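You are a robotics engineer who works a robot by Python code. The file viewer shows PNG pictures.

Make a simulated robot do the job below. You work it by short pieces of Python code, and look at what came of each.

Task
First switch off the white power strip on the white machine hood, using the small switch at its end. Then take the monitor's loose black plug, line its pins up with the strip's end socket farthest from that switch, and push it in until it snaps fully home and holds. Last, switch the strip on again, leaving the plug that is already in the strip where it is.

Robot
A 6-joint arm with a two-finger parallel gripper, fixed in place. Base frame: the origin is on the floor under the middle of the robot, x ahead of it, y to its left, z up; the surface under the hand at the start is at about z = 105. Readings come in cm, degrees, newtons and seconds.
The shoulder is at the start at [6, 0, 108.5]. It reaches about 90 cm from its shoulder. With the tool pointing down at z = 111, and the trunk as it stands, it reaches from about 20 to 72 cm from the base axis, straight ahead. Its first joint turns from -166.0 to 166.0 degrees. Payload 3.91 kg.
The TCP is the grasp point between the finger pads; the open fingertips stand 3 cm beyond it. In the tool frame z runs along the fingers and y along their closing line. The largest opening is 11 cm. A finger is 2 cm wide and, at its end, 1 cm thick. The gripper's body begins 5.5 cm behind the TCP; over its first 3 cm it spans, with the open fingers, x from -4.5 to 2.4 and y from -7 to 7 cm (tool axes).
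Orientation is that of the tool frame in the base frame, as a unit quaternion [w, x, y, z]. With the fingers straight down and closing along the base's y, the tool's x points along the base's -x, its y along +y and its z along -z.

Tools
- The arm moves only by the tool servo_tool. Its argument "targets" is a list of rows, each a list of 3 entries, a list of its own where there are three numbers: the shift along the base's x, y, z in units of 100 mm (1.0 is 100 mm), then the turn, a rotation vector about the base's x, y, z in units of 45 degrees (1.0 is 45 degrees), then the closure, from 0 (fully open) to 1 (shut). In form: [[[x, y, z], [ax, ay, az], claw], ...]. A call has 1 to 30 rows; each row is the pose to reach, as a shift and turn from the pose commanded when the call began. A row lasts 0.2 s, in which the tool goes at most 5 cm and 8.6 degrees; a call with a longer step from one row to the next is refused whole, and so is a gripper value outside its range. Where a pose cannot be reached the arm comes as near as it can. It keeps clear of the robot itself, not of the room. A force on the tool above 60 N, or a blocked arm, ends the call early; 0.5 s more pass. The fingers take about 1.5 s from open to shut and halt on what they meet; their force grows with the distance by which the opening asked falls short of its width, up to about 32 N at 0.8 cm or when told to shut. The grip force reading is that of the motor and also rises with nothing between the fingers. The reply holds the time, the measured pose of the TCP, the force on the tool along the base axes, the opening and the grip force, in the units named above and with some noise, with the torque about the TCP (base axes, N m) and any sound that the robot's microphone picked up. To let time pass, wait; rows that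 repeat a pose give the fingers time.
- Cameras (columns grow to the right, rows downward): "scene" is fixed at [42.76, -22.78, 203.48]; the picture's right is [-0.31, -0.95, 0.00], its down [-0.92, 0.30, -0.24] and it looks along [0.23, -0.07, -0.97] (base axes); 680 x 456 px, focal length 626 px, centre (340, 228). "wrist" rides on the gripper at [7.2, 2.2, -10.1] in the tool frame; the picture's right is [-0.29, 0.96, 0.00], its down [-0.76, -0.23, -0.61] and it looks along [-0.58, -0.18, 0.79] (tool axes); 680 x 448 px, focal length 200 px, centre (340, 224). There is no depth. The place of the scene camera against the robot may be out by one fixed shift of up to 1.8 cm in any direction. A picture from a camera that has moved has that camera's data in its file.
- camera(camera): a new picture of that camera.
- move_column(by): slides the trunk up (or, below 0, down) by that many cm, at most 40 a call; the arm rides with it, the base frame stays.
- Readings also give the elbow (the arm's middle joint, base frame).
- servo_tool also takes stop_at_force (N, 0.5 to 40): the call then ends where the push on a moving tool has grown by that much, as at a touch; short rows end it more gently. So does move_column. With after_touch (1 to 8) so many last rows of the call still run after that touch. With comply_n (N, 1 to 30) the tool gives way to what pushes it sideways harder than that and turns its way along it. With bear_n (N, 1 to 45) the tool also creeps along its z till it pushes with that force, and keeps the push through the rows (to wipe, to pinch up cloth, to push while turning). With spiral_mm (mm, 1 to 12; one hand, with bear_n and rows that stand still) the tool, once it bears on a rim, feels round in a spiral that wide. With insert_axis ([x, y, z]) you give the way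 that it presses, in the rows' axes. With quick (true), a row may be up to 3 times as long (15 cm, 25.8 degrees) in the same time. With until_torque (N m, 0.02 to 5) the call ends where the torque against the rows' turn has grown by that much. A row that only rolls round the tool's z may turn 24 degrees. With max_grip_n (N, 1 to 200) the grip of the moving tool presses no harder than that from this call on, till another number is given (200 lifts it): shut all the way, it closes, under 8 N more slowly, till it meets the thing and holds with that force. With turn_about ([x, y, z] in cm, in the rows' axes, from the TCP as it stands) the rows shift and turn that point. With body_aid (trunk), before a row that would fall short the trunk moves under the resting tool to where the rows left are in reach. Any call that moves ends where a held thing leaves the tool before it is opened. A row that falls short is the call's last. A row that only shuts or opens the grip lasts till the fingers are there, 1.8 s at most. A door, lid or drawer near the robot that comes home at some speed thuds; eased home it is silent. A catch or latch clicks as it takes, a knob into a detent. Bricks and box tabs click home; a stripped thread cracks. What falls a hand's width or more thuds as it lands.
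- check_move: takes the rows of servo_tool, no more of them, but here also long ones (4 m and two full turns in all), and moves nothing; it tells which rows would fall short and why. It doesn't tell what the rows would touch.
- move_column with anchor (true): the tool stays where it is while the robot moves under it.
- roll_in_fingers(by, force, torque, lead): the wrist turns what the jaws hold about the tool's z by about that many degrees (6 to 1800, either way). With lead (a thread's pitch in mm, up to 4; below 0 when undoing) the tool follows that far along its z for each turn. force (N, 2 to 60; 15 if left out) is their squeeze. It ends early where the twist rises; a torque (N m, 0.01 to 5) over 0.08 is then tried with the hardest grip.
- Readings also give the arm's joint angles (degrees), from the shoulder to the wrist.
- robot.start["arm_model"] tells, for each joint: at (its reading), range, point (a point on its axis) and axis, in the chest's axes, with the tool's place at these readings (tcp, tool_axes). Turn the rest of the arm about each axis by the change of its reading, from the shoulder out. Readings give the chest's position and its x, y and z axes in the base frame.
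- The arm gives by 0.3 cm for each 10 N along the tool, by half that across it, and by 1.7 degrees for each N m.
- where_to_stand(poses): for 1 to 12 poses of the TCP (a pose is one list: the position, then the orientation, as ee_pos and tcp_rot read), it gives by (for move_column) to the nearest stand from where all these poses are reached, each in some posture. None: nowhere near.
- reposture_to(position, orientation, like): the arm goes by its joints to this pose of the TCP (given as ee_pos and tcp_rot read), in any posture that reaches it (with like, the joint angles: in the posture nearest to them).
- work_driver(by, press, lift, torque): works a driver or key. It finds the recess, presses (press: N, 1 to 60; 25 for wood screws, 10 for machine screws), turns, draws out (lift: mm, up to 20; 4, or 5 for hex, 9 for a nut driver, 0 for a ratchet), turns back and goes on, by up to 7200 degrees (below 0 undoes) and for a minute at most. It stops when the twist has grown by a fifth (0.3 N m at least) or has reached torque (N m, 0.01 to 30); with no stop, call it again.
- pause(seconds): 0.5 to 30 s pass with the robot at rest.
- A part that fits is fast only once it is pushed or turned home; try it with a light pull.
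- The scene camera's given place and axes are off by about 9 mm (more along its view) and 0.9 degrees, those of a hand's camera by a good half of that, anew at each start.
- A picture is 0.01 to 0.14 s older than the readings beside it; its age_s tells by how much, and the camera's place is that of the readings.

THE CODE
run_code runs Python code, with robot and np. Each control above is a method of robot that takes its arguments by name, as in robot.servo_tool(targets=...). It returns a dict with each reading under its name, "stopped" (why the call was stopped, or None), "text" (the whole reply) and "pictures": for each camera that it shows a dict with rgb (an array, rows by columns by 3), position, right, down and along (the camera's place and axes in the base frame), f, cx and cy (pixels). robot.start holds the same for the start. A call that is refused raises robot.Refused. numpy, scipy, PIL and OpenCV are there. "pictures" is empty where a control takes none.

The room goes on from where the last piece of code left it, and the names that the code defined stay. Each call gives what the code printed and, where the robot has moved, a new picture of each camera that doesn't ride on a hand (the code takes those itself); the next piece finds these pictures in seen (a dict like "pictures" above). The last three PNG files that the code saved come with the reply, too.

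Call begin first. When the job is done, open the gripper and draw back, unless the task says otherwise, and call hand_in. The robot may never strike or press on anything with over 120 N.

Request:
begin()

```text
The code runs in /workdir/runs/start0.
clock: 0.0
ee_pos: [14.93, -28.86, 131.26]
tcp_rot: [0.0, 0.0, 1.0, 0.0]
wrist_force: [0.8, 0.0, 0.8]
torque: [-0.02, -0.04, 0.02]
grip_width: 11.01
grip_force: 0.0
joint angles: [72.6, 0.3, 0.0, 72.8, 0.0, 106.9, -72.6]
elbow: [5.29, 2.76, 144.97]
trunk travel left (down, up): [-52.5, 6.5]
chest position: [-0.03, 0.05, 108.48]
chest axes: [[1.0, 0.0, 0.0002], [0.0, 1.0, 0.0], [-0.0002, 0.0, 1.0]]
at 0 s; pictures: scene
```

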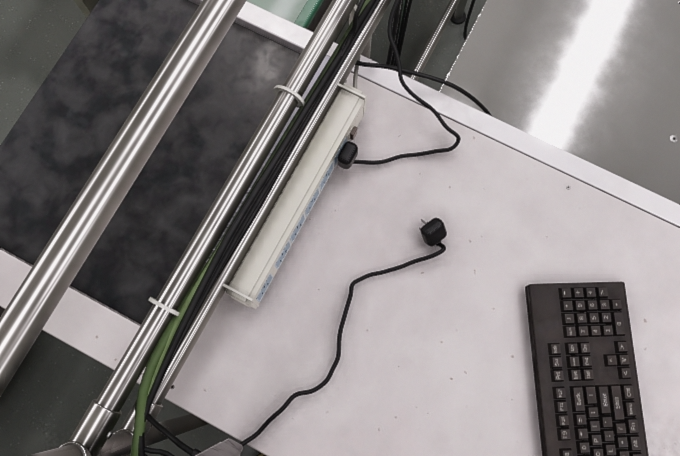

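```python
from PIL import Image
import json
for k,v in robot.start.items():
    if k!='pictures': print(k, v)
for k,p in robot.start['pictures'].items():
    print(k, {a:b for a,b in p.items() if a!='rgb'})
r=robot.camera(camera='wrist')
print(r['text'])
p=r['pictures']['wrist']
print({a:b for a,b in p.items() if a!='rgb'})
Image.fromarray(p['rgb']).resize((1360,896),Image.LANCZOS).save('w.png')
s=robot.start['pictures']['scene']
Image.fromarray(s['rgb']).resize((1360,912),Image.LANCZOS).save('s.png')
```

```text
stopped None
text clock: 0.0
ee_pos: [14.93, -28.86, 131.26]
tcp_rot: [0.0, 0.0, 1.0, 0.0]
wrist_force: [0.8, 0.0, 0.8]
torque: [-0.02, -0.04, 0.02]
grip_width: 11.01
grip_force: 0.0
joint angles: [72.6, 0.3, 0.0, 72.8, 0.0, 106.9, -72.6]
elbow: [5.29, 2.76, 144.97]
trunk travel left (down, up): [-52.5, 6.5]
chest position: [-0.03, 0.05, 108.48]
chest axes: [[1.0, 0.0, 0.0002], [0.0, 1.0, 0.0], [-0.0002, 0.0, 1.0]]
clock 0.0
ee_pos [14.93, -28.86, 131.26]
tcp_rot [0.0, 0.0, 1.0, 0.0]
wrist_force [0.8, 0.0, 0.8]
torque [-0.02, -0.04, 0.02]
grip_width 11.01
grip_force 0.0
joint angles [72.6, 0.3, 0.0, 72.8, 0.0, 106.9, -72.6]
elbow [5.29, 2.76, 144.97]
trunk travel left (down, up) [-52.5, 6.5]
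chest position [-0.03, 0.05, 108.48]
chest axes [[1.0, 0.0, 0.0002], [0.0, 1.0, 0.0], [-0.0002, 0.0, 1.0]]
arm_model {'at': [72.64, 0.3, 0.0, 72.84, -0.01, 106.86, -72.65], 'range': [[-164.0, 164.0], [-84.0, 118.0], [0.0, 0.0], [2.0, 152.0], [-164.0, 164.0], [-115.0, 115.0], [-172.0, 172.0]], 'point': [[6.01, 0.0, -16.55], [6.02, 0.0, 0.02], [6.04, -0.06, 10.93], [5.19, 2.68, 36.43], [8.51, -7.97, 36.68], [15.04, -28.85, 43.3], [15.04, -28.85, 36.3]], 'axis': [[-0.0002, 0.0, -1.0], [0.9545, 0.2983, -0.0001], [0.0, 0.0, 0.0], [0.9545, 0.2983, -0.0001], [0.2855, -0.9135, 0.2899], [0.9545, 0.2983, -0.0002], [-0.0003, 0.0001, -1.0]], 'slides': [False, False, False, False, False, False, False], 'tcp': [15.03, -28.84, 22.8], 'tool_axes': [[-1.0, -0.0001, 0.0003], [-0.0001, 1.0, 0.0001], [-0.0003, 0.0001, -1.0]]}
scene {'position': array([ 42.76, -22.78, 203.48]), 'right': array([-0.3074, -0.9516,  0.    ]), 'down': array([-0.9245,  0.2987, -0.2367]), 'along': array([ 0.2253, -0.0728, -0.9716]), 'f': 626.4, 'cx': 340.0, 'cy': 228.0, 'age_s': 0.098}
wrist {'position': array([  7.88, -26.52, 141.4 ]), 'right': array([0.2908, 0.9568, 0.0012]), 'down': array([ 0.7599, -0.2318,  0.6073]), 'along': array([ 0.5813, -0.1757, -0.7945]), 'f': 200.4, 'cx': 340.0, 'cy': 224.0, 'age_s': 0.075}
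taken
{'position': array([  7.88, -26.52, 141.4 ]), 'right': array([0.2908, 0.9568, 0.0012]), 'down': array([ 0.7599, -0.2318,  0.6073]), 'along': array([ 0.5813, -0.1757, -0.7945]), 'f': 200.4, 'cx': 340.0, 'cy': 224.0, 'age_s': 0.075}
at 0 s; pictures: w.png, s.png
```

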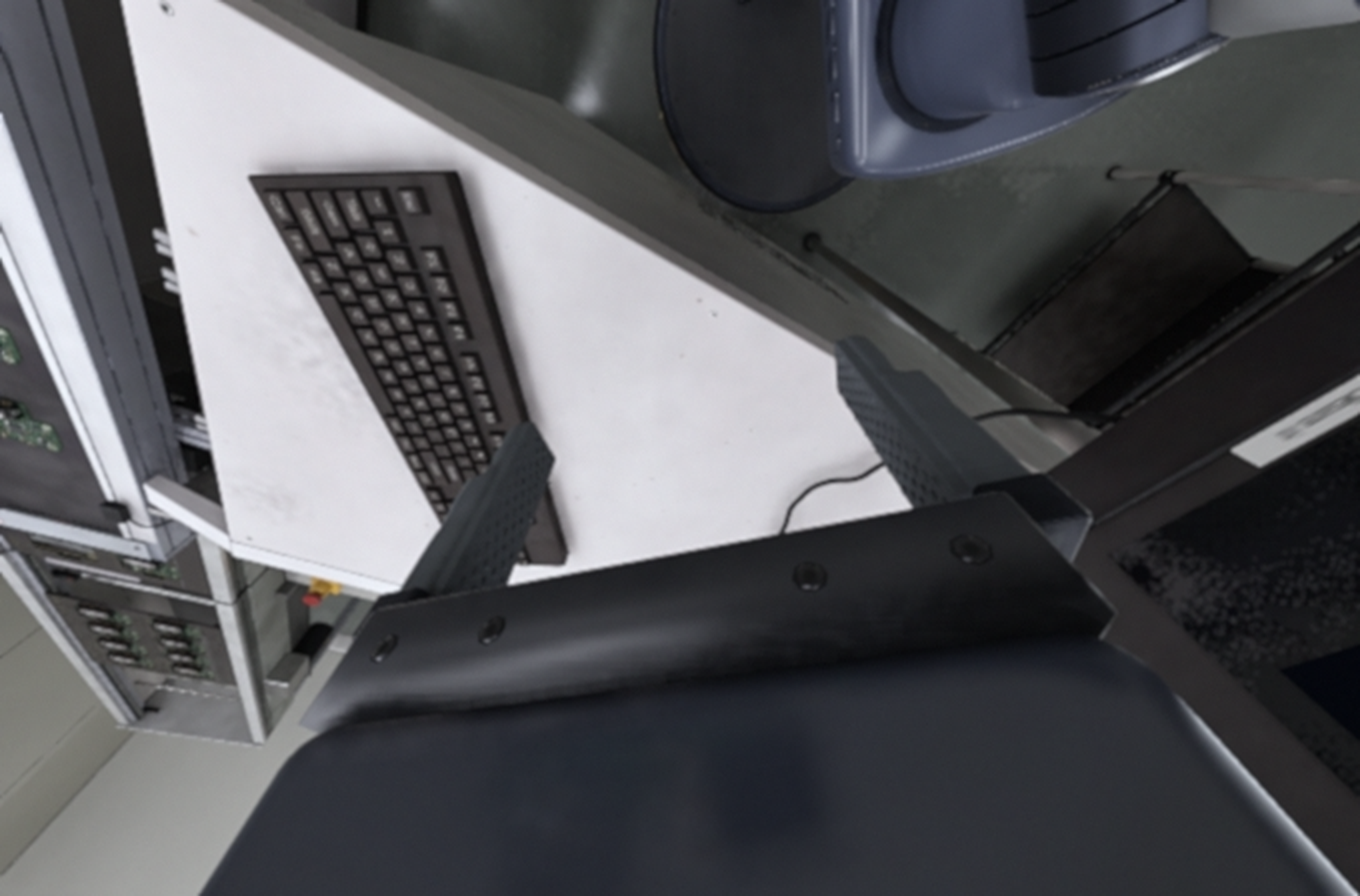

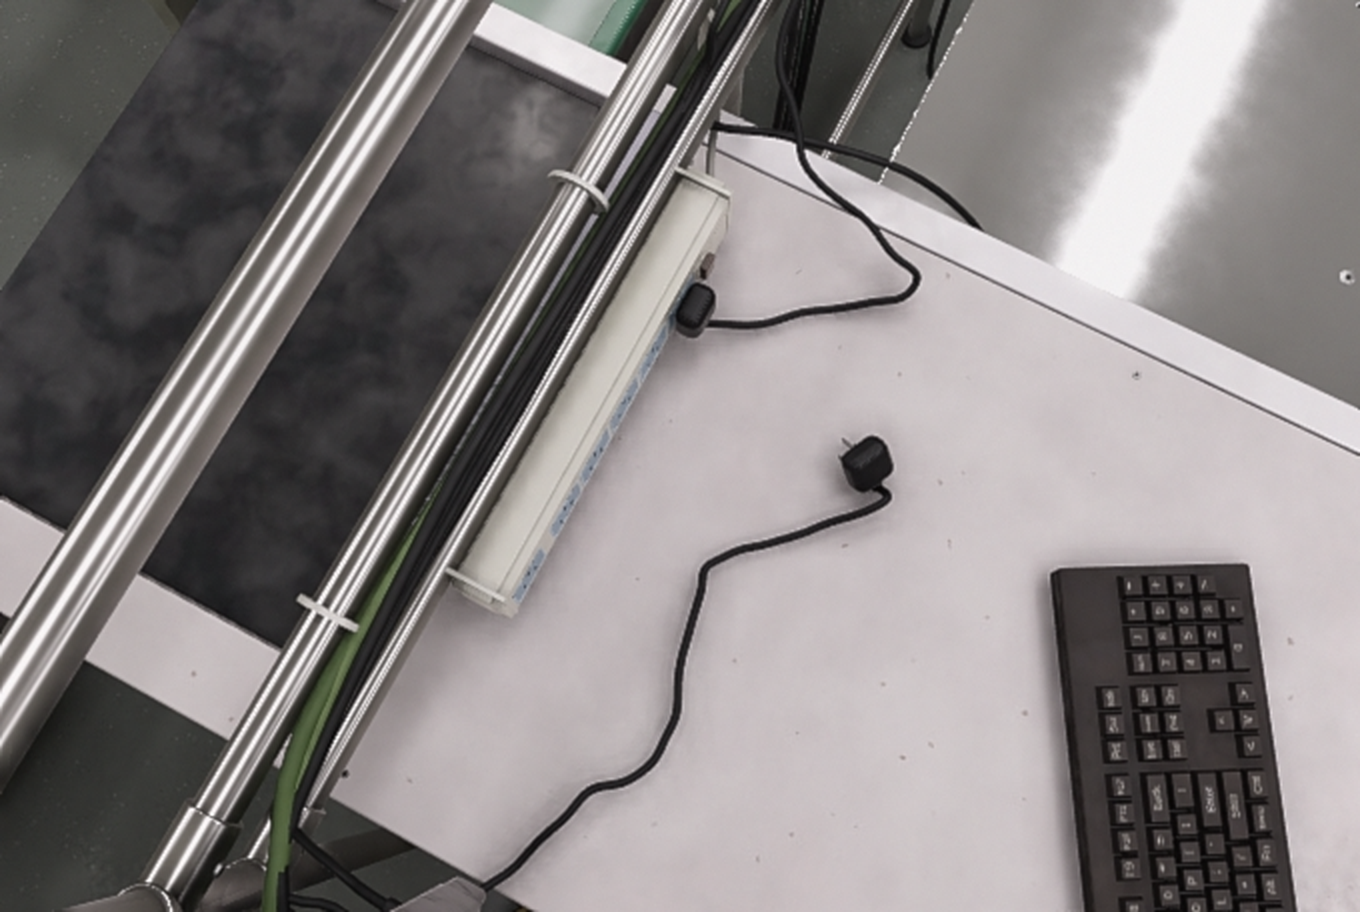

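```python
from scipy.spatial.transform import Rotation as Ro
import cv2
np.set_printoptions(precision=3,suppress=True)
def q2R(q): return Ro.from_quat([q[1],q[2],q[3],q[0]]).as_matrix()
def R2q(R):
    q=Ro.from_matrix(R).as_quat(); return [float(q[3]),float(q[0]),float(q[1]),float(q[2])]
def rot(ax,deg):
    ax=np.array(ax,float); return Ro.from_rotvec(ax/np.linalg.norm(ax)*np.radians(deg)).as_matrix()
R0=q2R([0,0,1,0])
S={'p':np.array(robot.start['ee_pos']),'R':R0.copy(),'g':0.0,'last':robot.start}
def rows_to(p,R,g=None,step=3.0,astep=6.0,hold=0,n=None):
    dp=np.array(p,float)-S['p']; rv=Ro.from_matrix(R@S['R'].T).as_rotvec()
    if n is None: n=max(1,int(np.ceil(max(np.linalg.norm(dp)/step,np.degrees(np.linalg.norm(rv))/astep))))
    g=S['g'] if g is None else g
    rows=[[list(map(float,dp*(i/n)/10)),list(map(float,np.degrees(rv)*(i/n)/45)),float(g)] for i in range(1,n+1)]
    return rows+[rows[-1]]*hold
def show(r):
    print('t',r['clock'],'pos',r['ee_pos'],'F',r['wrist_force'],'T',r['torque'],'w',r['grip_width'],r['grip_force'],'J',r['joint angles'],'elb',r['elbow'],'stop',r['stopped'])
    known=('clock','ee_pos','tcp_rot','wrist_force','torque','grip_width','grip_force','joint angles','elbow','trunk travel','chest')
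    for l in r['text'].split('\n'):
        if not l.startswith(known): print('   >>',l)
def sync(r):
    S['p']=np.array(r['ee_pos']); S['R']=q2R(r['tcp_rot'])
def go(p=None,R=None,g=None,step=3.0,astep=6.0,hold=0,quiet=False,**kw):
    p=S['p'].copy() if p is None else np.array(p,float); R=S['R'].copy() if R is None else R
    dp=p-S['p']; rv=Ro.from_matrix(R@S['R'].T).as_rotvec()
    n=max(1,int(np.ceil(max(np.linalg.norm(dp)/step,np.degrees(np.linalg.norm(rv))/astep))))
    if n+hold>30:
        r=go(S['p']+dp/2,Ro.from_rotvec(rv/2).as_matrix()@S['R'],g,step,astep,0,True,**kw)
        if r['stopped']: show(r); return r
        return go(p,R,g,step,astep,hold,quiet,**kw)
    r=robot.servo_tool(targets=rows_to(p,R,g,step,astep,hold),**kw)
    if g is not None: S['g']=g
    S['last']=r
    err=np.linalg.norm(np.array(r['ee_pos'])-p); aerr=np.degrees(Ro.from_matrix(q2R(r['tcp_rot'])@R.T).magnitude())
    if r['stopped']: sync(r)
    else: S['p']=p; S['R']=R
    if not quiet or err>0.5 or aerr>2: show(r); print('   err',round(err,2),round(aerr,2))
    return r
def chk(p,R):
    r=robot.check_move(targets=rows_to(p,R,step=5,astep=12)); print(r['text'])
P={}
def pic(name,cam='wrist',scale=2,save=True):
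    r=robot.camera(camera=cam); p=r['pictures'][cam]; p['tcp']=S['last']['ee_pos']; p['q']=S['last']['tcp_rot']; P[name]=p
    if save:
        h,w=p['rgb'].shape[:2]
        Image.fromarray(p['rgb']).resize((w*scale,h*scale),Image.BICUBIC).save(name+'.png')
    return p
def ray(p,u,v):
    d=p['along']+(u-p['cx'])/p['f']*p['right']+(v-p['cy'])/p['f']*p['down']; return d/np.linalg.norm(d)
def atz(p,u,v,z):
    d=ray(p,u,v); return p['position']+d*(z-p['position'][2])/d[2]
def proj(p,X):
    d=np.array(X)-p['position']; return np.array([p['cx']+p['f']*(d@p['right'])/(d@p['along']),p['cy']+p['f']*(d@p['down'])/(d@p['along'])])
def tri(obs):
    A=np.zeros((3,3));b=np.zeros(3)
    for p,u,v in obs:
        p=P[p] if isinstance(p,str) else p
        d=ray(p,u,v);M=np.eye(3)-np.outer(d,d);A+=M;b+=M@p['position']
    X=np.linalg.solve(A,b)
    return X,[np.round(proj(P[p] if isinstance(p,str) else p,X)-[u,v],1).tolist() for p,u,v in obs]
def crop(name,x0,y0,x1,y1,k=6,out=None,gamma=1.0,grid=10,marks=()):
    im=P[name]['rgb'][y0:y1,x0:x1].astype(float)/255
    im=(im**gamma*255).astype(np.uint8)
    im=cv2.resize(im,None,fx=k,fy=k,interpolation=cv2.INTER_CUBIC)
    im=np.ascontiguousarray(im)
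    if grid:
        for x in range((x0//grid+1)*grid,x1,grid):
            X=int((x-x0+0.5)*k); cv2.line(im,(X,0),(X,8),(255,0,0),1); cv2.putText(im,str(x),(X-12,20),0,0.38,(255,0,0),1)
        for y in range((y0//grid+1)*grid,y1,grid):
            Y=int((y-y0+0.5)*k); cv2.line(im,(0,Y),(8,Y),(255,0,0),1); cv2.putText(im,str(y),(10,Y+4),0,0.38,(255,0,0),1)
    for m in marks:
        cv2.circle(im,(int((m[0]-x0+0.5)*k),int((m[1]-y0+0.5)*k)),3,(0,255,0),1)
    Image.fromarray(im).save(out or name+'_c.png')
P['s0']=robot.start['pictures']['scene']; P['w0']=p
Ra=rot([0,0,1],20)@rot([0,1,0],-40)@R0
chk([18,-36,142],Ra)
go([18,-36,142],Ra)
pic('w1')
```

```text
would fall short: row 3, 4 (row 3: joint 5 at its end (1 is at the shoulder); short by 3.2 cm and 11.0 degrees; no clear posture reaches the last pose from here; it does with the tool turned by [-11.0, -4.0, -10.0] degrees about the base axes; with body_aid the robot looks for a place from which the rows are in reach)
t 1.6 pos [16.57, -32.36, 136.76] F [-1.1, 0.5, 0.5] T [0.0, 0.01, 0.01] w 11.01 0.0 J [83.7, 8.5, 0.0, 57.5, 22.1, 115.2, -84.4] elb [6.25, -2.52, 144.91] stop None
   >> out of reach, approached as far as the arm can: row 5 (row 5: joint 5 at its end (1 is at the shoulder); short by 1.7 cm and 5.0 degrees)
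   >> joints allow a turn about the tool's z of: [250.0, -80.0]
   err 6.54 22.02
at 2 s; pictures: scene, w1.png
```

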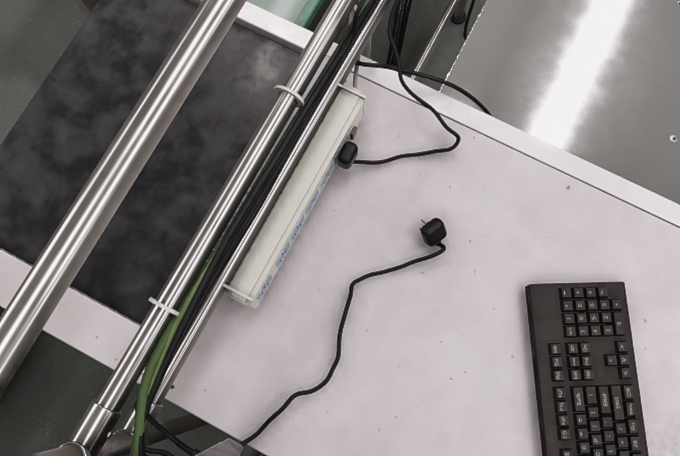

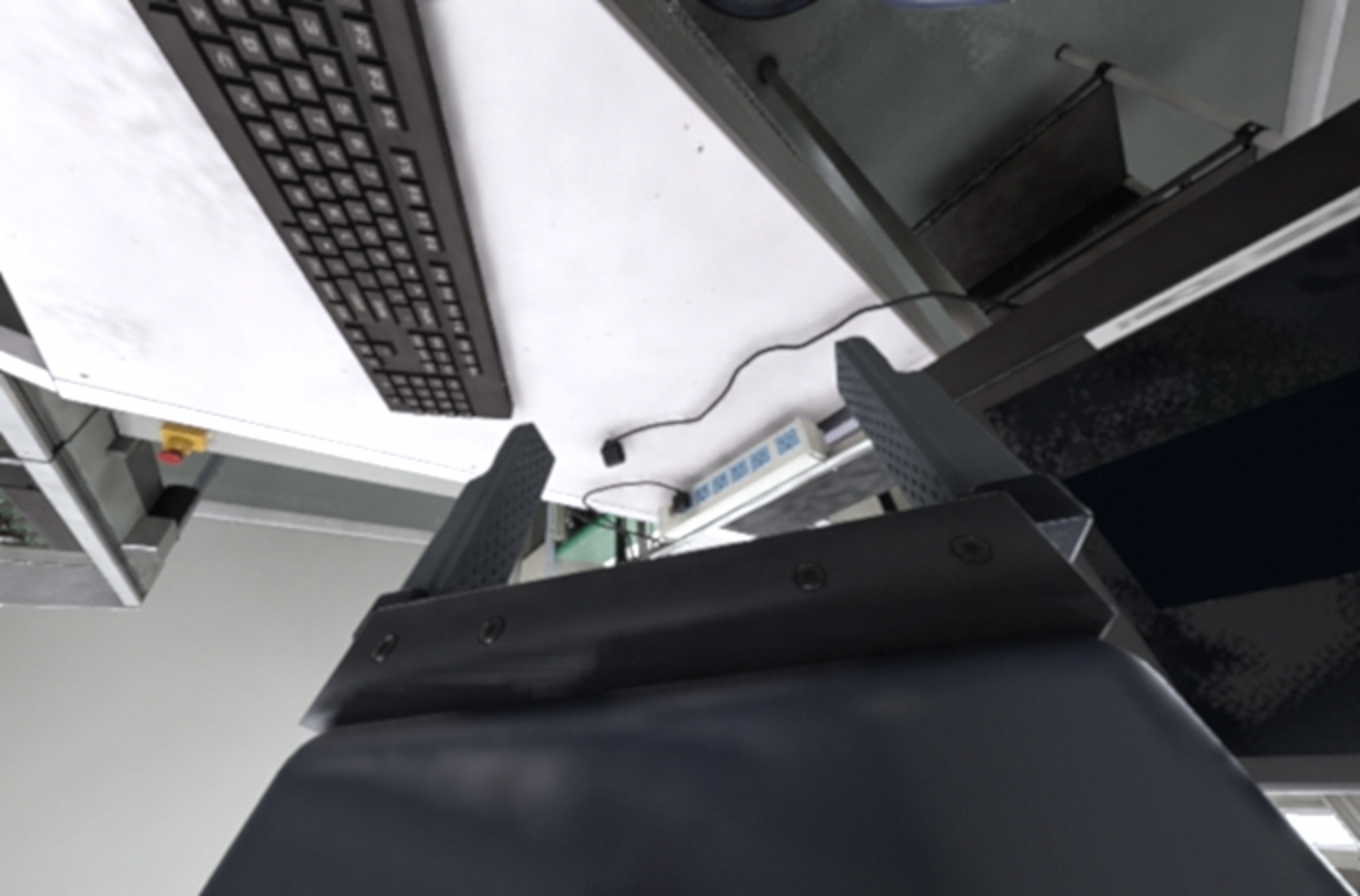

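```python
sync(S['last'])
print(tri([('w0',615,226),('w1',543,168)]))
print(tri([('w0',630,233.5),('w1',550,174.5)]))
print('plug',tri([('s0',433,232),('w1',306,226)]))
print('plug in',tri([('s0',347,155),('w1',341,250)]))
print('socket',tri([('s0',263,288),('w1',394,220)]))
print('kb corner',tri([('s0',526,284),('w1',256,208),('w0',283,281)]))
for uv in [(500,205),(680,50),(680,379),(620,379),(680,170),(535,240)]:
    print(uv,ray(P['w1'],*uv))
print(P['w1']['position'])
AM=robot.start['arm_model']
def fk(J,chest=(-0.03,0.05,108.48)):
    Rm=np.eye(3);t=np.zeros(3);pts=[]
    for i in range(7):
        ax=np.array(AM['axis'][i]);pt=np.array(AM['point'][i])
        pts.append(Rm@pt+t+chest)
        if np.linalg.norm(ax)<.5: continue
        Ri=rot(ax,J[i]-AM['at'][i])
        t=t+Rm@(pt-Ri@pt);Rm=Rm@Ri
    return Rm@np.array(AM['tcp'])+t+chest, Rm@np.array(AM['tool_axes']).T, np.array(pts)
print(fk(S['last']['joint angles']), q2R(S['last']['tcp_rot']))
```

```text
(array([ 26.342,  -5.321, 126.739]), [[0.4, 0.3], [-0.1, -0.2]])
(array([ 26.533,  -5.016, 127.767]), [[1.0, 0.7], [-0.4, -0.5]])
plug (array([ 60.025, -43.903, 106.782]), [[0.2, -0.1], [0.1, -0.0]])
plug in (array([ 75.461, -34.353, 109.782]), [[-0.9, 0.3], [-0.4, 0.1]])
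socket (array([ 59.102, -16.001, 110.435]), [[0.2, -0.2], [0.1, -0.0]])
kb corner (array([ 47.706, -54.98 , 106.682]), [[1.1, 0.0], [0.0, 0.2], [0.6, -0.3]])
(500, 205) [ 0.67   0.617 -0.413]
(680, 50) [ 0.245  0.836 -0.49 ]
(680, 379) [0.671 0.728 0.141]
(620, 379) [0.738 0.661 0.139]
(680, 170) [ 0.429  0.858 -0.282]
(535, 240) [ 0.696  0.67  -0.26 ]
[  6.11 -32.08 143.75]
(array([ 16.582, -32.328, 136.611]), array([[-0.926, -0.178,  0.333],
       [-0.158,  0.984,  0.085],
       [-0.343,  0.026, -0.939]]), array([[  5.98 ,   0.05 ,  91.93 ],
       [  5.99 ,   0.049, 108.5  ],
       [  6.169,  -1.56 , 119.29 ],
       [  6.262,  -2.351, 144.938],
       [  7.465, -13.323, 146.573],
       [  9.761, -34.08 , 155.864],
       [ 12.094, -33.485, 149.291]])) [[-0.925 -0.179  0.334]
 [-0.159  0.984  0.087]
 [-0.344  0.027 -0.938]]
at 2 s; pictures: none, as the robot has not moved
```

```python
from scipy.optimize import least_squares
def ik(p,R,J0=None,chest=None):
    J0=np.array(S['last']['joint angles'] if J0 is None else J0,float)
    chest=S['last']['chest position'] if chest is None else chest
    idx=[0,1,3,4,5,6]
    def f(x):
        J=J0.copy();J[idx]=x
        a,b,_=fk(J,chest)
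        return np.r_[a-p,30*Ro.from_matrix(b@R.T).as_rotvec()]
    s=least_squares(f,J0[idx]);J=J0.copy();J[idx]=s.x
    return J,round(float(np.linalg.norm(s.fun)),2)
_go=go
def go(p=None,R=None,g=None,step=3.0,astep=6.0,hold=0,quiet=False,**kw):
    p=S['p'].copy() if p is None else np.array(p,float); R=S['R'].copy() if R is None else R
    dp=p-S['p']; rv=Ro.from_matrix(R@S['R'].T).as_rotvec()
    n=max(1,int(np.ceil(max(np.linalg.norm(dp)/step,np.degrees(np.linalg.norm(rv))/astep))))
    if n+hold>30:
        r=go(S['p']+dp/2,Ro.from_rotvec(rv/2).as_matrix()@S['R'],g,step,astep,0,True,**kw)
        if r['stopped']: return r
        return go(p,R,g,step,astep,hold,quiet,**kw)
    rows=rows_to(p,R,g,step,astep,hold)
    if np.linalg.norm(dp)>2 or np.linalg.norm(rv)>0.05:
        c=robot.check_move(targets=rows)
        if 'would fall short' in c['text']: raise RuntimeError(c['text'])
    r=robot.servo_tool(targets=rows,**kw)
    if g is not None: S['g']=g
    S['last']=r
    err=np.linalg.norm(np.array(r['ee_pos'])-p); aerr=np.degrees(Ro.from_matrix(q2R(r['tcp_rot'])@R.T).magnitude())
    if r['stopped'] or 'out of reach' in r['text']: sync(r)
    else: S['p']=p; S['R']=R
    if not quiet or err>0.5 or aerr>2 or r['stopped']: show(r); print('   err',round(err,2),round(aerr,2))
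    return r
def RR(yaw,tilt): # tool -x toward yaw, fingers tilted toward yaw
    return rot([0,0,1],yaw)@rot([0,1,0],-tilt)@R0
for p_,R_ in [([32,-42,135],RR(40,30)),([32,-42,135],RR(40,45)),([35,-42,130],RR(30,40))]:
    print(ik(np.array(p_),R_)); chk(p_,R_)
```

```text
(array([ 69.52 ,  40.967,   0.   ,  17.89 ,  35.746, 126.212, -89.227]), 0.0)
would fall short: row 2, 3, 4 (row 2: joint 5 at its end (1 is at the shoulder); short by 3.4 cm and 6.0 degrees; the last pose is in reach with the trunk moved by 5.0 cm; with body_aid the robot looks for a place from which the rows are in reach)
(array([ 73.812,  41.461,   0.   ,  23.074,  51.444, 124.174, -86.797]), 0.0)
would fall short: row 2, 3, 4 (row 2: joint 5 at its end (1 is at the shoulder); short by 4.6 cm and 10.0 degrees; no clear posture reaches the last pose from here; it does with the tool turned by [-8.0, -7.0, -11.0] degrees about the base axes; with body_aid the robot looks for a place from which the rows are in reach)
(array([ 70.102,  35.086,   0.   ,  40.079,  41.648, 107.76 , -87.917]), 0.0)
every row is in reach
at 2 s; pictures: scene
```

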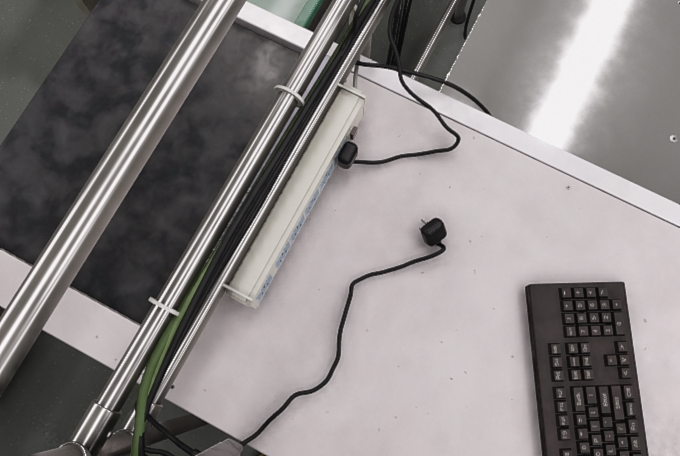

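```python
go([35,-42,130],RR(30,40),hold=1)
pic('w2')
```

```text
t 4.6 pos [35.02, -42.14, 130.03] F [-1.0, -0.3, -0.5] T [0.0, 0.01, 0.01] w 11.01 0.0 J [70.2, 35.2, 0.0, 40.0, 41.6, 107.8, -87.7] elb [12.41, -17.6, 140.17] stop None
   >> joints allow a turn about the tool's z of: [260.0, -80.0]
   err 0.14 0.21
at 5 s; pictures: scene, w2.png
```

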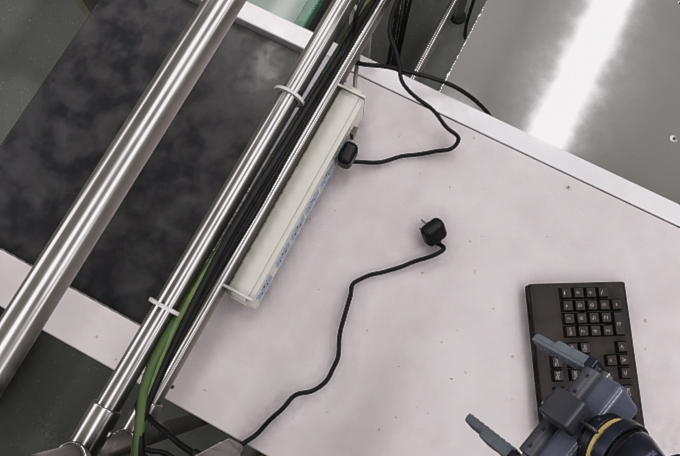

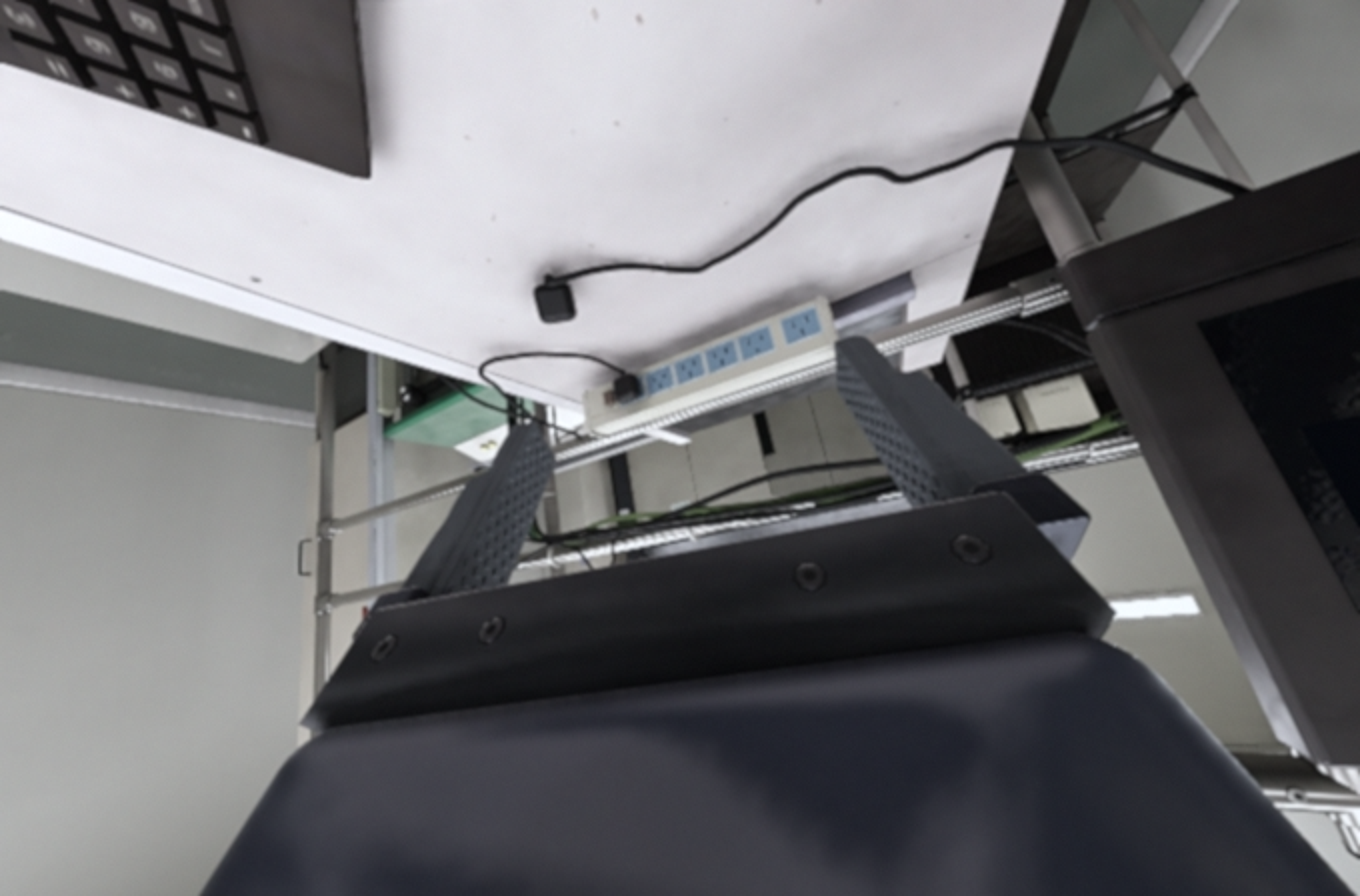

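```python
print('screen corner',tri([('w2',599,161.5),('w1',492,205),('w0',555,276)]))
print('bezel corner',tri([('w2',533,131),('s0',228,439)]))
print('bezel top corner',tri([('w2',665,378),('s0',228,439)]))
def plane(p,a,b):
    p=P[p];n=np.cross(ray(p,*a),ray(p,*b));n/=np.linalg.norm(n);return n,n@p['position']
def line(pl1,pl2,xs=(45,60,75)):
    out=[]
    for x in xs:
        A=np.array([pl1[0],pl2[0],[1,0,0]]);out.append(np.linalg.solve(A,[pl1[1],pl2[1],x]))
    return np.array(out)
lo=plane('w2',(440,171),(280,230)); up=plane('w2',(560,224),(270,283))
print('tube low',line(lo,plane('s0',(160,397),(380,5))))
print('tube mid',line(up,plane('s0',(100,420),(340,5))))
print('tube far',line(up,plane('s0',(0,365),(225,5))))
print('sock',tri([('s0',263,288),('w1',394,220),('w2',401,163)]))
print('plug',tri([('s0',433,232),('w1',306,226),('w2',277.5,151)]))
print('sw',tri([('s0',354,133),('w2',305,199)]))
for uv in [(533,131),(665,378),(600,270)]: print(ray(P['w2'],*uv))
print(P['w2']['position'])
```

```text
screen corner (array([ 35.165,  -6.687, 125.635]), [[0.5, -1.1], [-0.6, 0.2], [1.4, 0.8]])
bezel corner (array([ 39.917,  -6.449, 117.48 ]), [[-2.8, 1.1], [-0.4, 2.6]])
bezel top corner (array([ 39.08 , -11.755, 148.821]), [[-37.4, -7.8], [-1.9, 27.9]])
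tube low [[ 45.      4.812 114.082]
 [ 60.    -10.313 114.351]
 [ 75.    -25.438 114.62 ]]
tube mid [[ 45.      5.333 131.959]
 [ 60.     -9.666 131.87 ]
 [ 75.    -24.666 131.782]]
tube far [[ 45.     23.995 131.706]
 [ 60.      9.068 131.617]
 [ 75.     -5.86  131.528]]
sock (array([ 58.949, -15.972, 110.7  ]), [[0.1, 0.6], [0.5, 0.4], [-0.7, -0.3]])
plug (array([ 59.9  , -43.727, 107.089]), [[-0.3, 0.5], [0.6, 0.5], [-1.2, -0.7]])
sw (array([ 78.357, -36.395, 110.353]), [[-1.3, 1.0], [-0.8, 0.3]])
[ 0.35   0.873 -0.34 ]
[0.328 0.86  0.39 ]
[0.371 0.918 0.137]
[ 23.6  -46.24 133.07]
at 5 s; pictures: none, as the robot has not moved
```

```python
U=np.array([1,-1,0])/2**.5; N=np.array([1,1,0])/2**.5; Z=np.array([0,0,1.])
def W(s,d,z): return s*U+d*N+z*Z
def SD(p): p=np.array(p); return np.array([p@U,p@N,p[2]])
print(SD(S['p']))
p_=W(55,20,115);R_=RR(45,40)
print(ik(p_,R_))
go(W(55,8,120),R_)
go(p_,R_,hold=2,step=2)
pic('w3')
```

```text
[ 54.447  -4.95  130.   ]
(array([ 42.039,  35.015,   0.   ,  66.138,  40.746,  79.578, -94.999]), 0.0)
t 6.3 pos [44.45, -33.37, 119.65] F [-0.5, -0.3, -0.2] T [-0.02, 0.04, 0.0] w 11.01 0.1 J [55.8, 34.7, 0.0, 58.4, 39.5, 94.6, -99.8] elb [16.53, -15.1, 140.05] stop None
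   >> joints allow a turn about the tool's z of: [270.0, -70.0]
   err 0.39 0.46
t 8.2 pos [53.21, -24.75, 114.74] F [0.4, 0.4, -0.9] T [0.02, -0.03, -0.01] w 11.01 0.0 J [42.0, 35.1, 0.0, 66.3, 41.0, 79.4, -94.7] elb [19.93, -12.59, 140.04] stop None
   >> mean force: [0.62, -0.05, -0.09]
   >> joints allow a turn about the tool's z of: [260.0, -70.0]
   err 0.31 0.6
at 8 s; pictures: scene, w3.png
```

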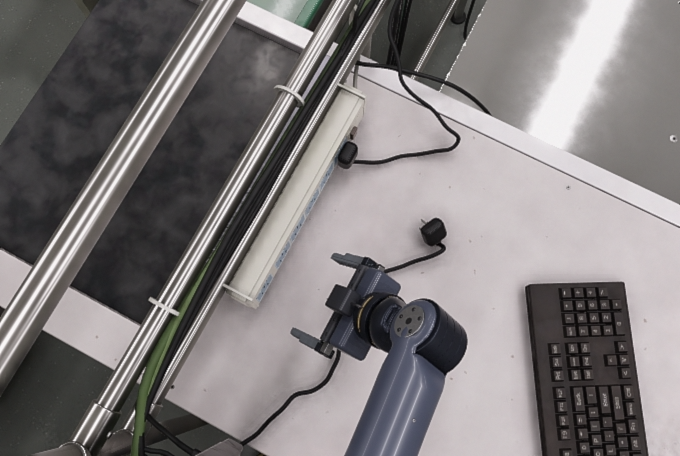

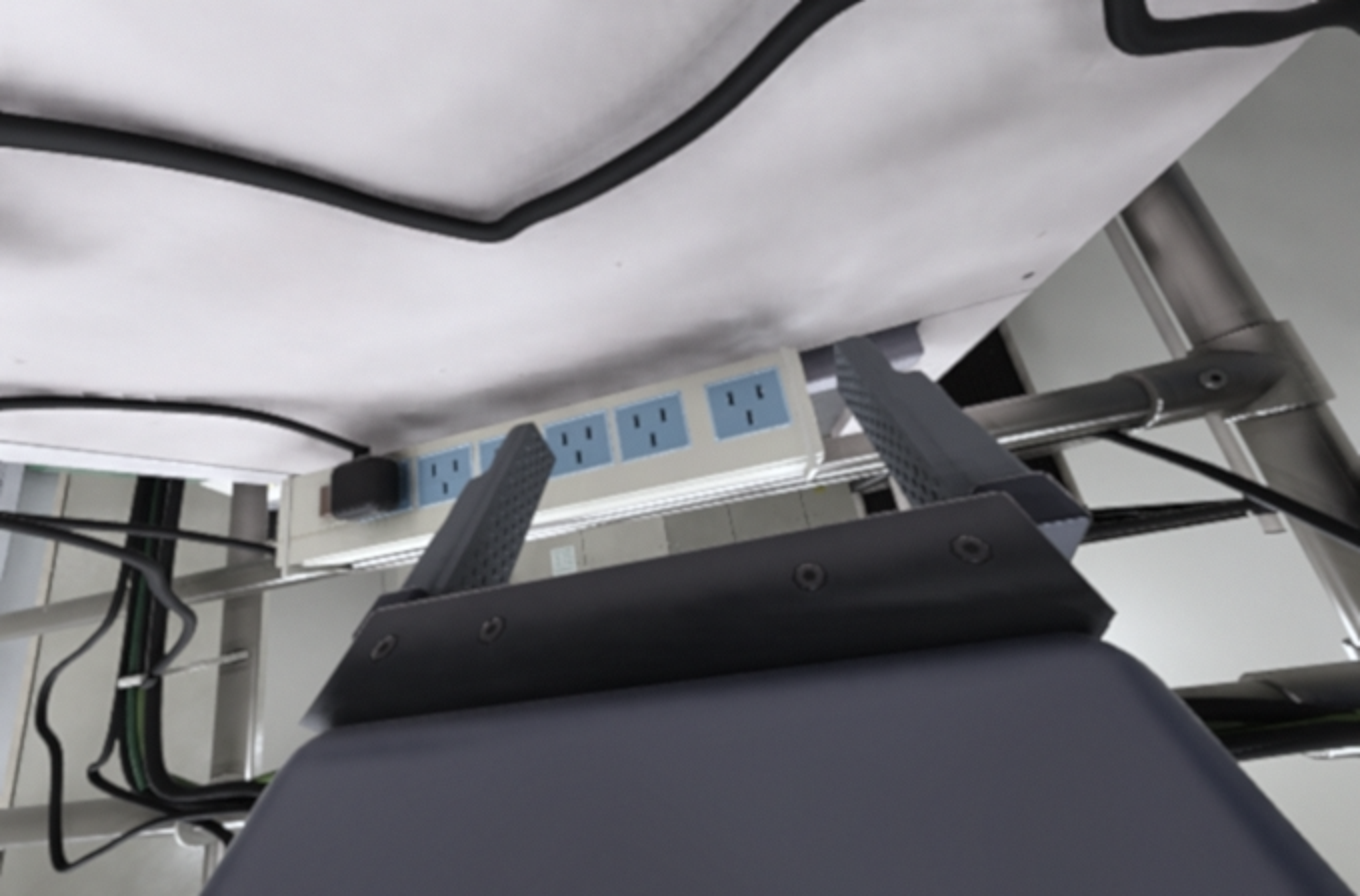

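```python
def pic(name,cam='wrist',scale=2,save=True,wait=0.5):
    if wait: 
        r=robot.pause(seconds=wait); S['last']=r
    r=robot.camera(camera=cam); p=r['pictures'][cam]; p['tcp']=S['last']['ee_pos']; p['q']=S['last']['tcp_rot']; P[name]=p
    if save:
        h,w=p['rgb'].shape[:2]
        Image.fromarray(p['rgb']).resize((w*scale,h*scale),Image.BICUBIC).save(name+'.png')
    return p
go(W(52,24,113),RR(45,35),hold=1,step=2)
pic('w4'); print(S['last']['ee_pos'],S['p'])
go(W(59,24,113),RR(45,35),hold=1,step=2)
pic('w5'); print(S['last']['ee_pos'],S['p'])
```

```text
t 9.2 pos [53.54, -19.76, 112.69] F [0.0, 0.6, 0.3] T [0.01, 0.02, -0.04] w 11.01 0.0 J [35.6, 31.5, 0.0, 73.6, 36.5, 72.2, -90.8] elb [19.49, -9.61, 141.18] stop None
   >> joints allow a turn about the tool's z of: [260.0, -80.0]
   err 0.37 0.48
[53.55, -19.76, 112.7] [ 53.74  -19.799 113.   ]
t 11.0 pos [58.79, -24.74, 112.81] F [0.2, -0.2, 0.4] T [0.03, 0.0, -0.02] w 11.01 0.1 J [36.7, 42.7, 0.0, 55.3, 35.5, 78.7, -87.4] elb [23.72, -13.56, 137.39] stop None
   >> joints allow a turn about the tool's z of: [260.0, -80.0]
   err 0.21 0.51
[58.8, -24.74, 112.82] [ 58.69  -24.749 113.   ]
at 12 s; pictures: scene, w4.png, w5.png
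```

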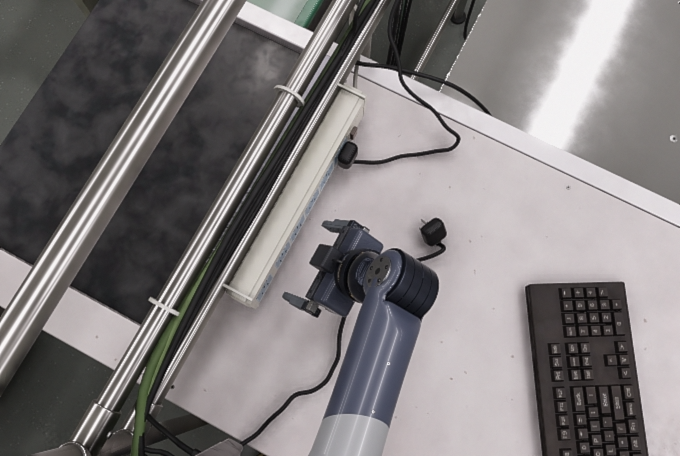

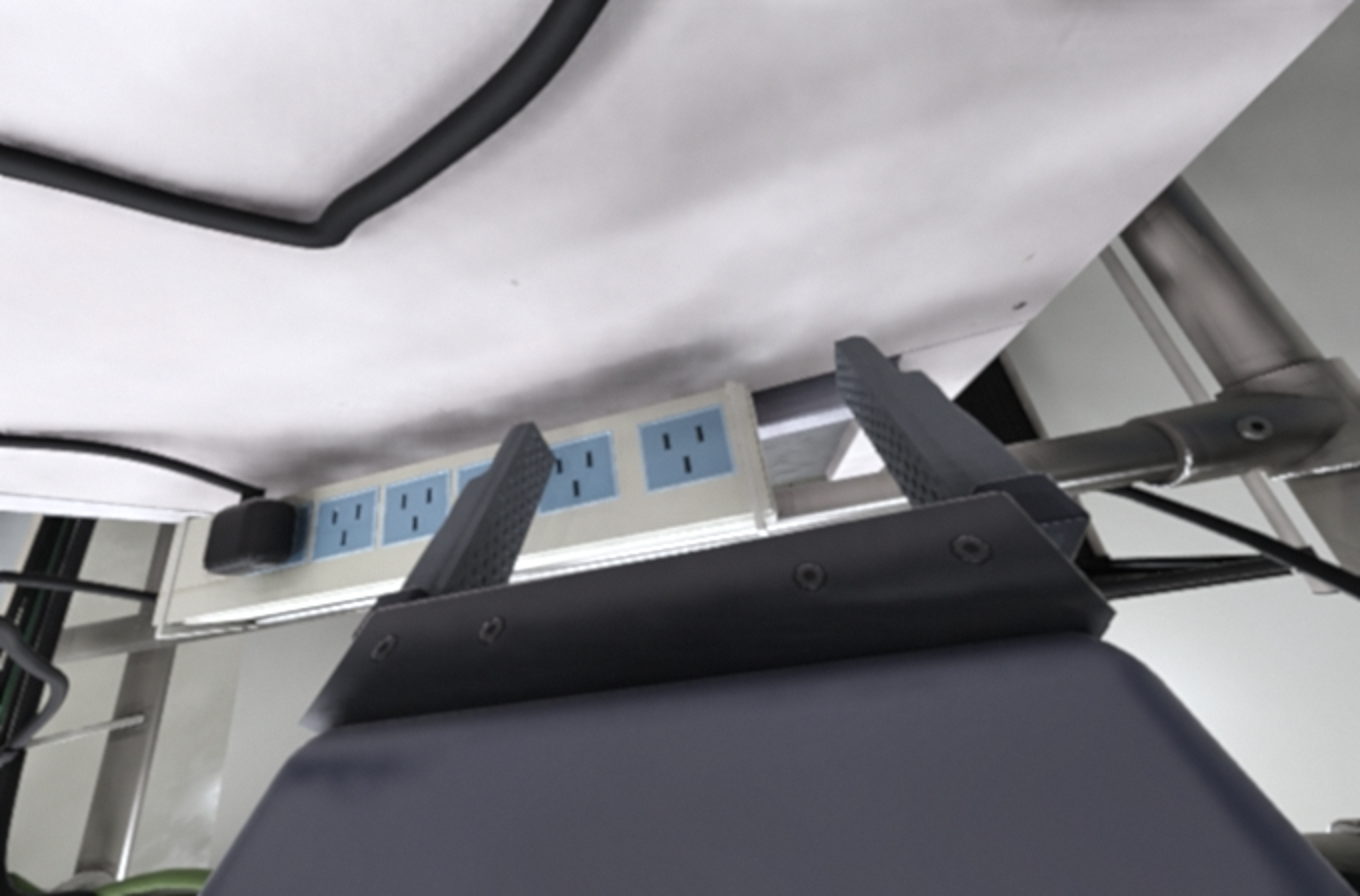

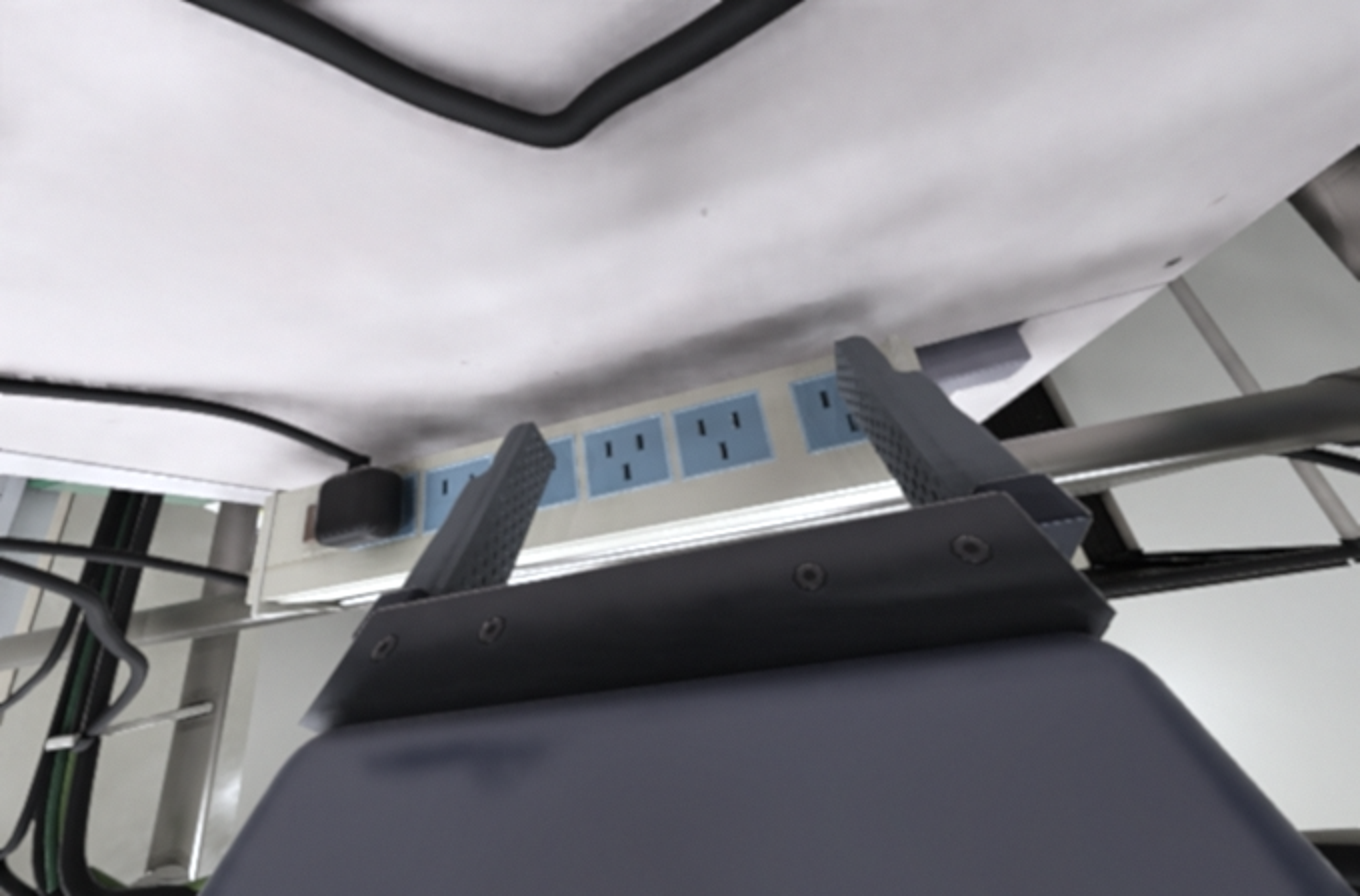

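```python
for p_,R_ in [(W(66,18,118),RR(20,40)),(W(78,22,116),RR(10,45)),(W(82,22,116),RR(10,50)),(W(81,28,111.5),RR(10,55)),(W(81,28,111.5),RR(20,65))]:
    print(p_,ik(p_,R_))
go(W(62,20,118),RR(30,35))
go(W(76,20,117),RR(10,45),hold=1)
pic('w6')
```

```text
[ 59.397 -33.941 118.   ] (array([ 43.286,  42.89 ,   0.   ,  47.981,  37.019,  72.498, -69.476]), 0.0)
[ 70.711 -39.598 116.   ] (array([ 39.975,  66.611,   0.   ,  10.127,  34.346,  73.705, -50.951]), 0.0)
[ 73.539 -42.426 116.   ] (array([ 40.962,  78.085,   0.   ,  -9.81 ,  37.413,  76.448, -47.558]), 1.35)
[ 77.075 -37.477 111.5  ] (array([ 36.63 ,  73.581,   0.   ,   8.62 ,  42.738,  61.34 , -55.168]), 0.0)
[ 77.075 -37.477 111.5  ] (array([ 39.371,  81.857,   0.   ,  -2.968,  57.15 ,  68.178, -65.45 ]), 0.0)
t 12.6 pos [58.12, -29.87, 117.81] F [-0.3, -0.1, 0.6] T [-0.01, 0.03, 0.0] w 11.01 0.1 J [40.5, 40.7, 0.0, 50.2, 33.9, 78.1, -74.1] elb [22.11, -13.72, 138.0] stop None
   >> joints allow a turn about the tool's z of: [240.0, -90.0]
   err 0.29 0.46
t 14.9 pos [67.75, -39.64, 116.96] F [0.2, 0.0, 0.0] T [-0.02, 0.0, -0.02] w 11.01 0.0 J [41.6, 59.1, 0.0, 22.8, 36.3, 70.2, -55.2] elb [28.15, -19.79, 129.79] stop None
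   >> joints allow a turn about the tool's z of: [220.0, -110.0]
   err 0.14 0.49
at 15 s; pictures: scene, w6.png
```

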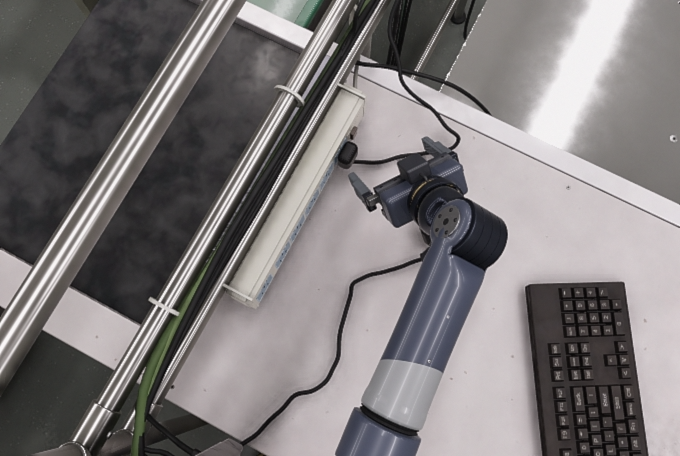

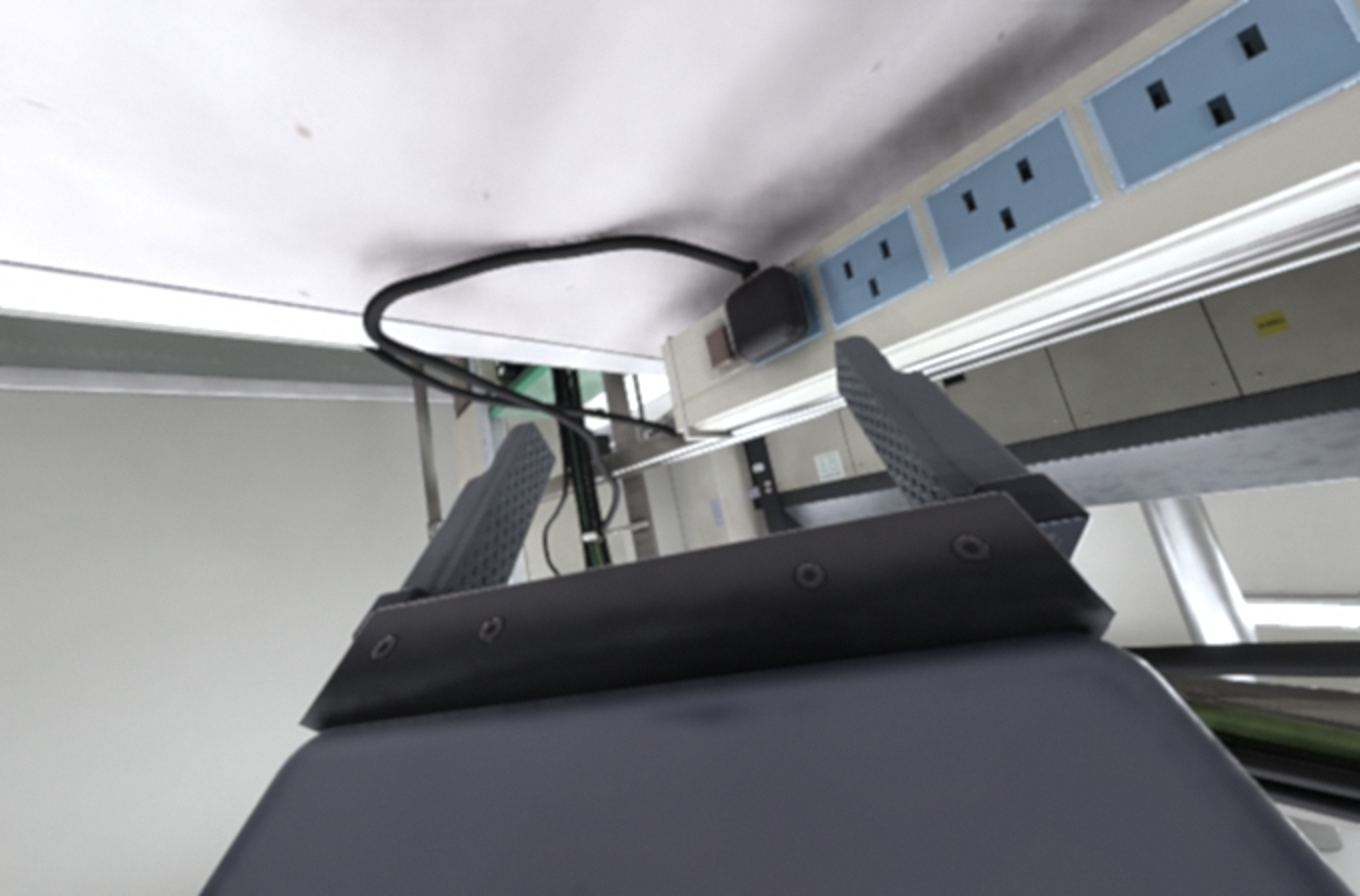

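```python
crop('w6',325,115,425,215,k=9,gamma=0.8)
crop('s0',320,100,390,180,k=11,gamma=0.8)
crop('s0',405,205,460,265,k=14,gamma=0.6,out='s0_p.png')
```

```text
at 15 s; pictures: w6_c.png, s0_c.png, s0_p.png
```

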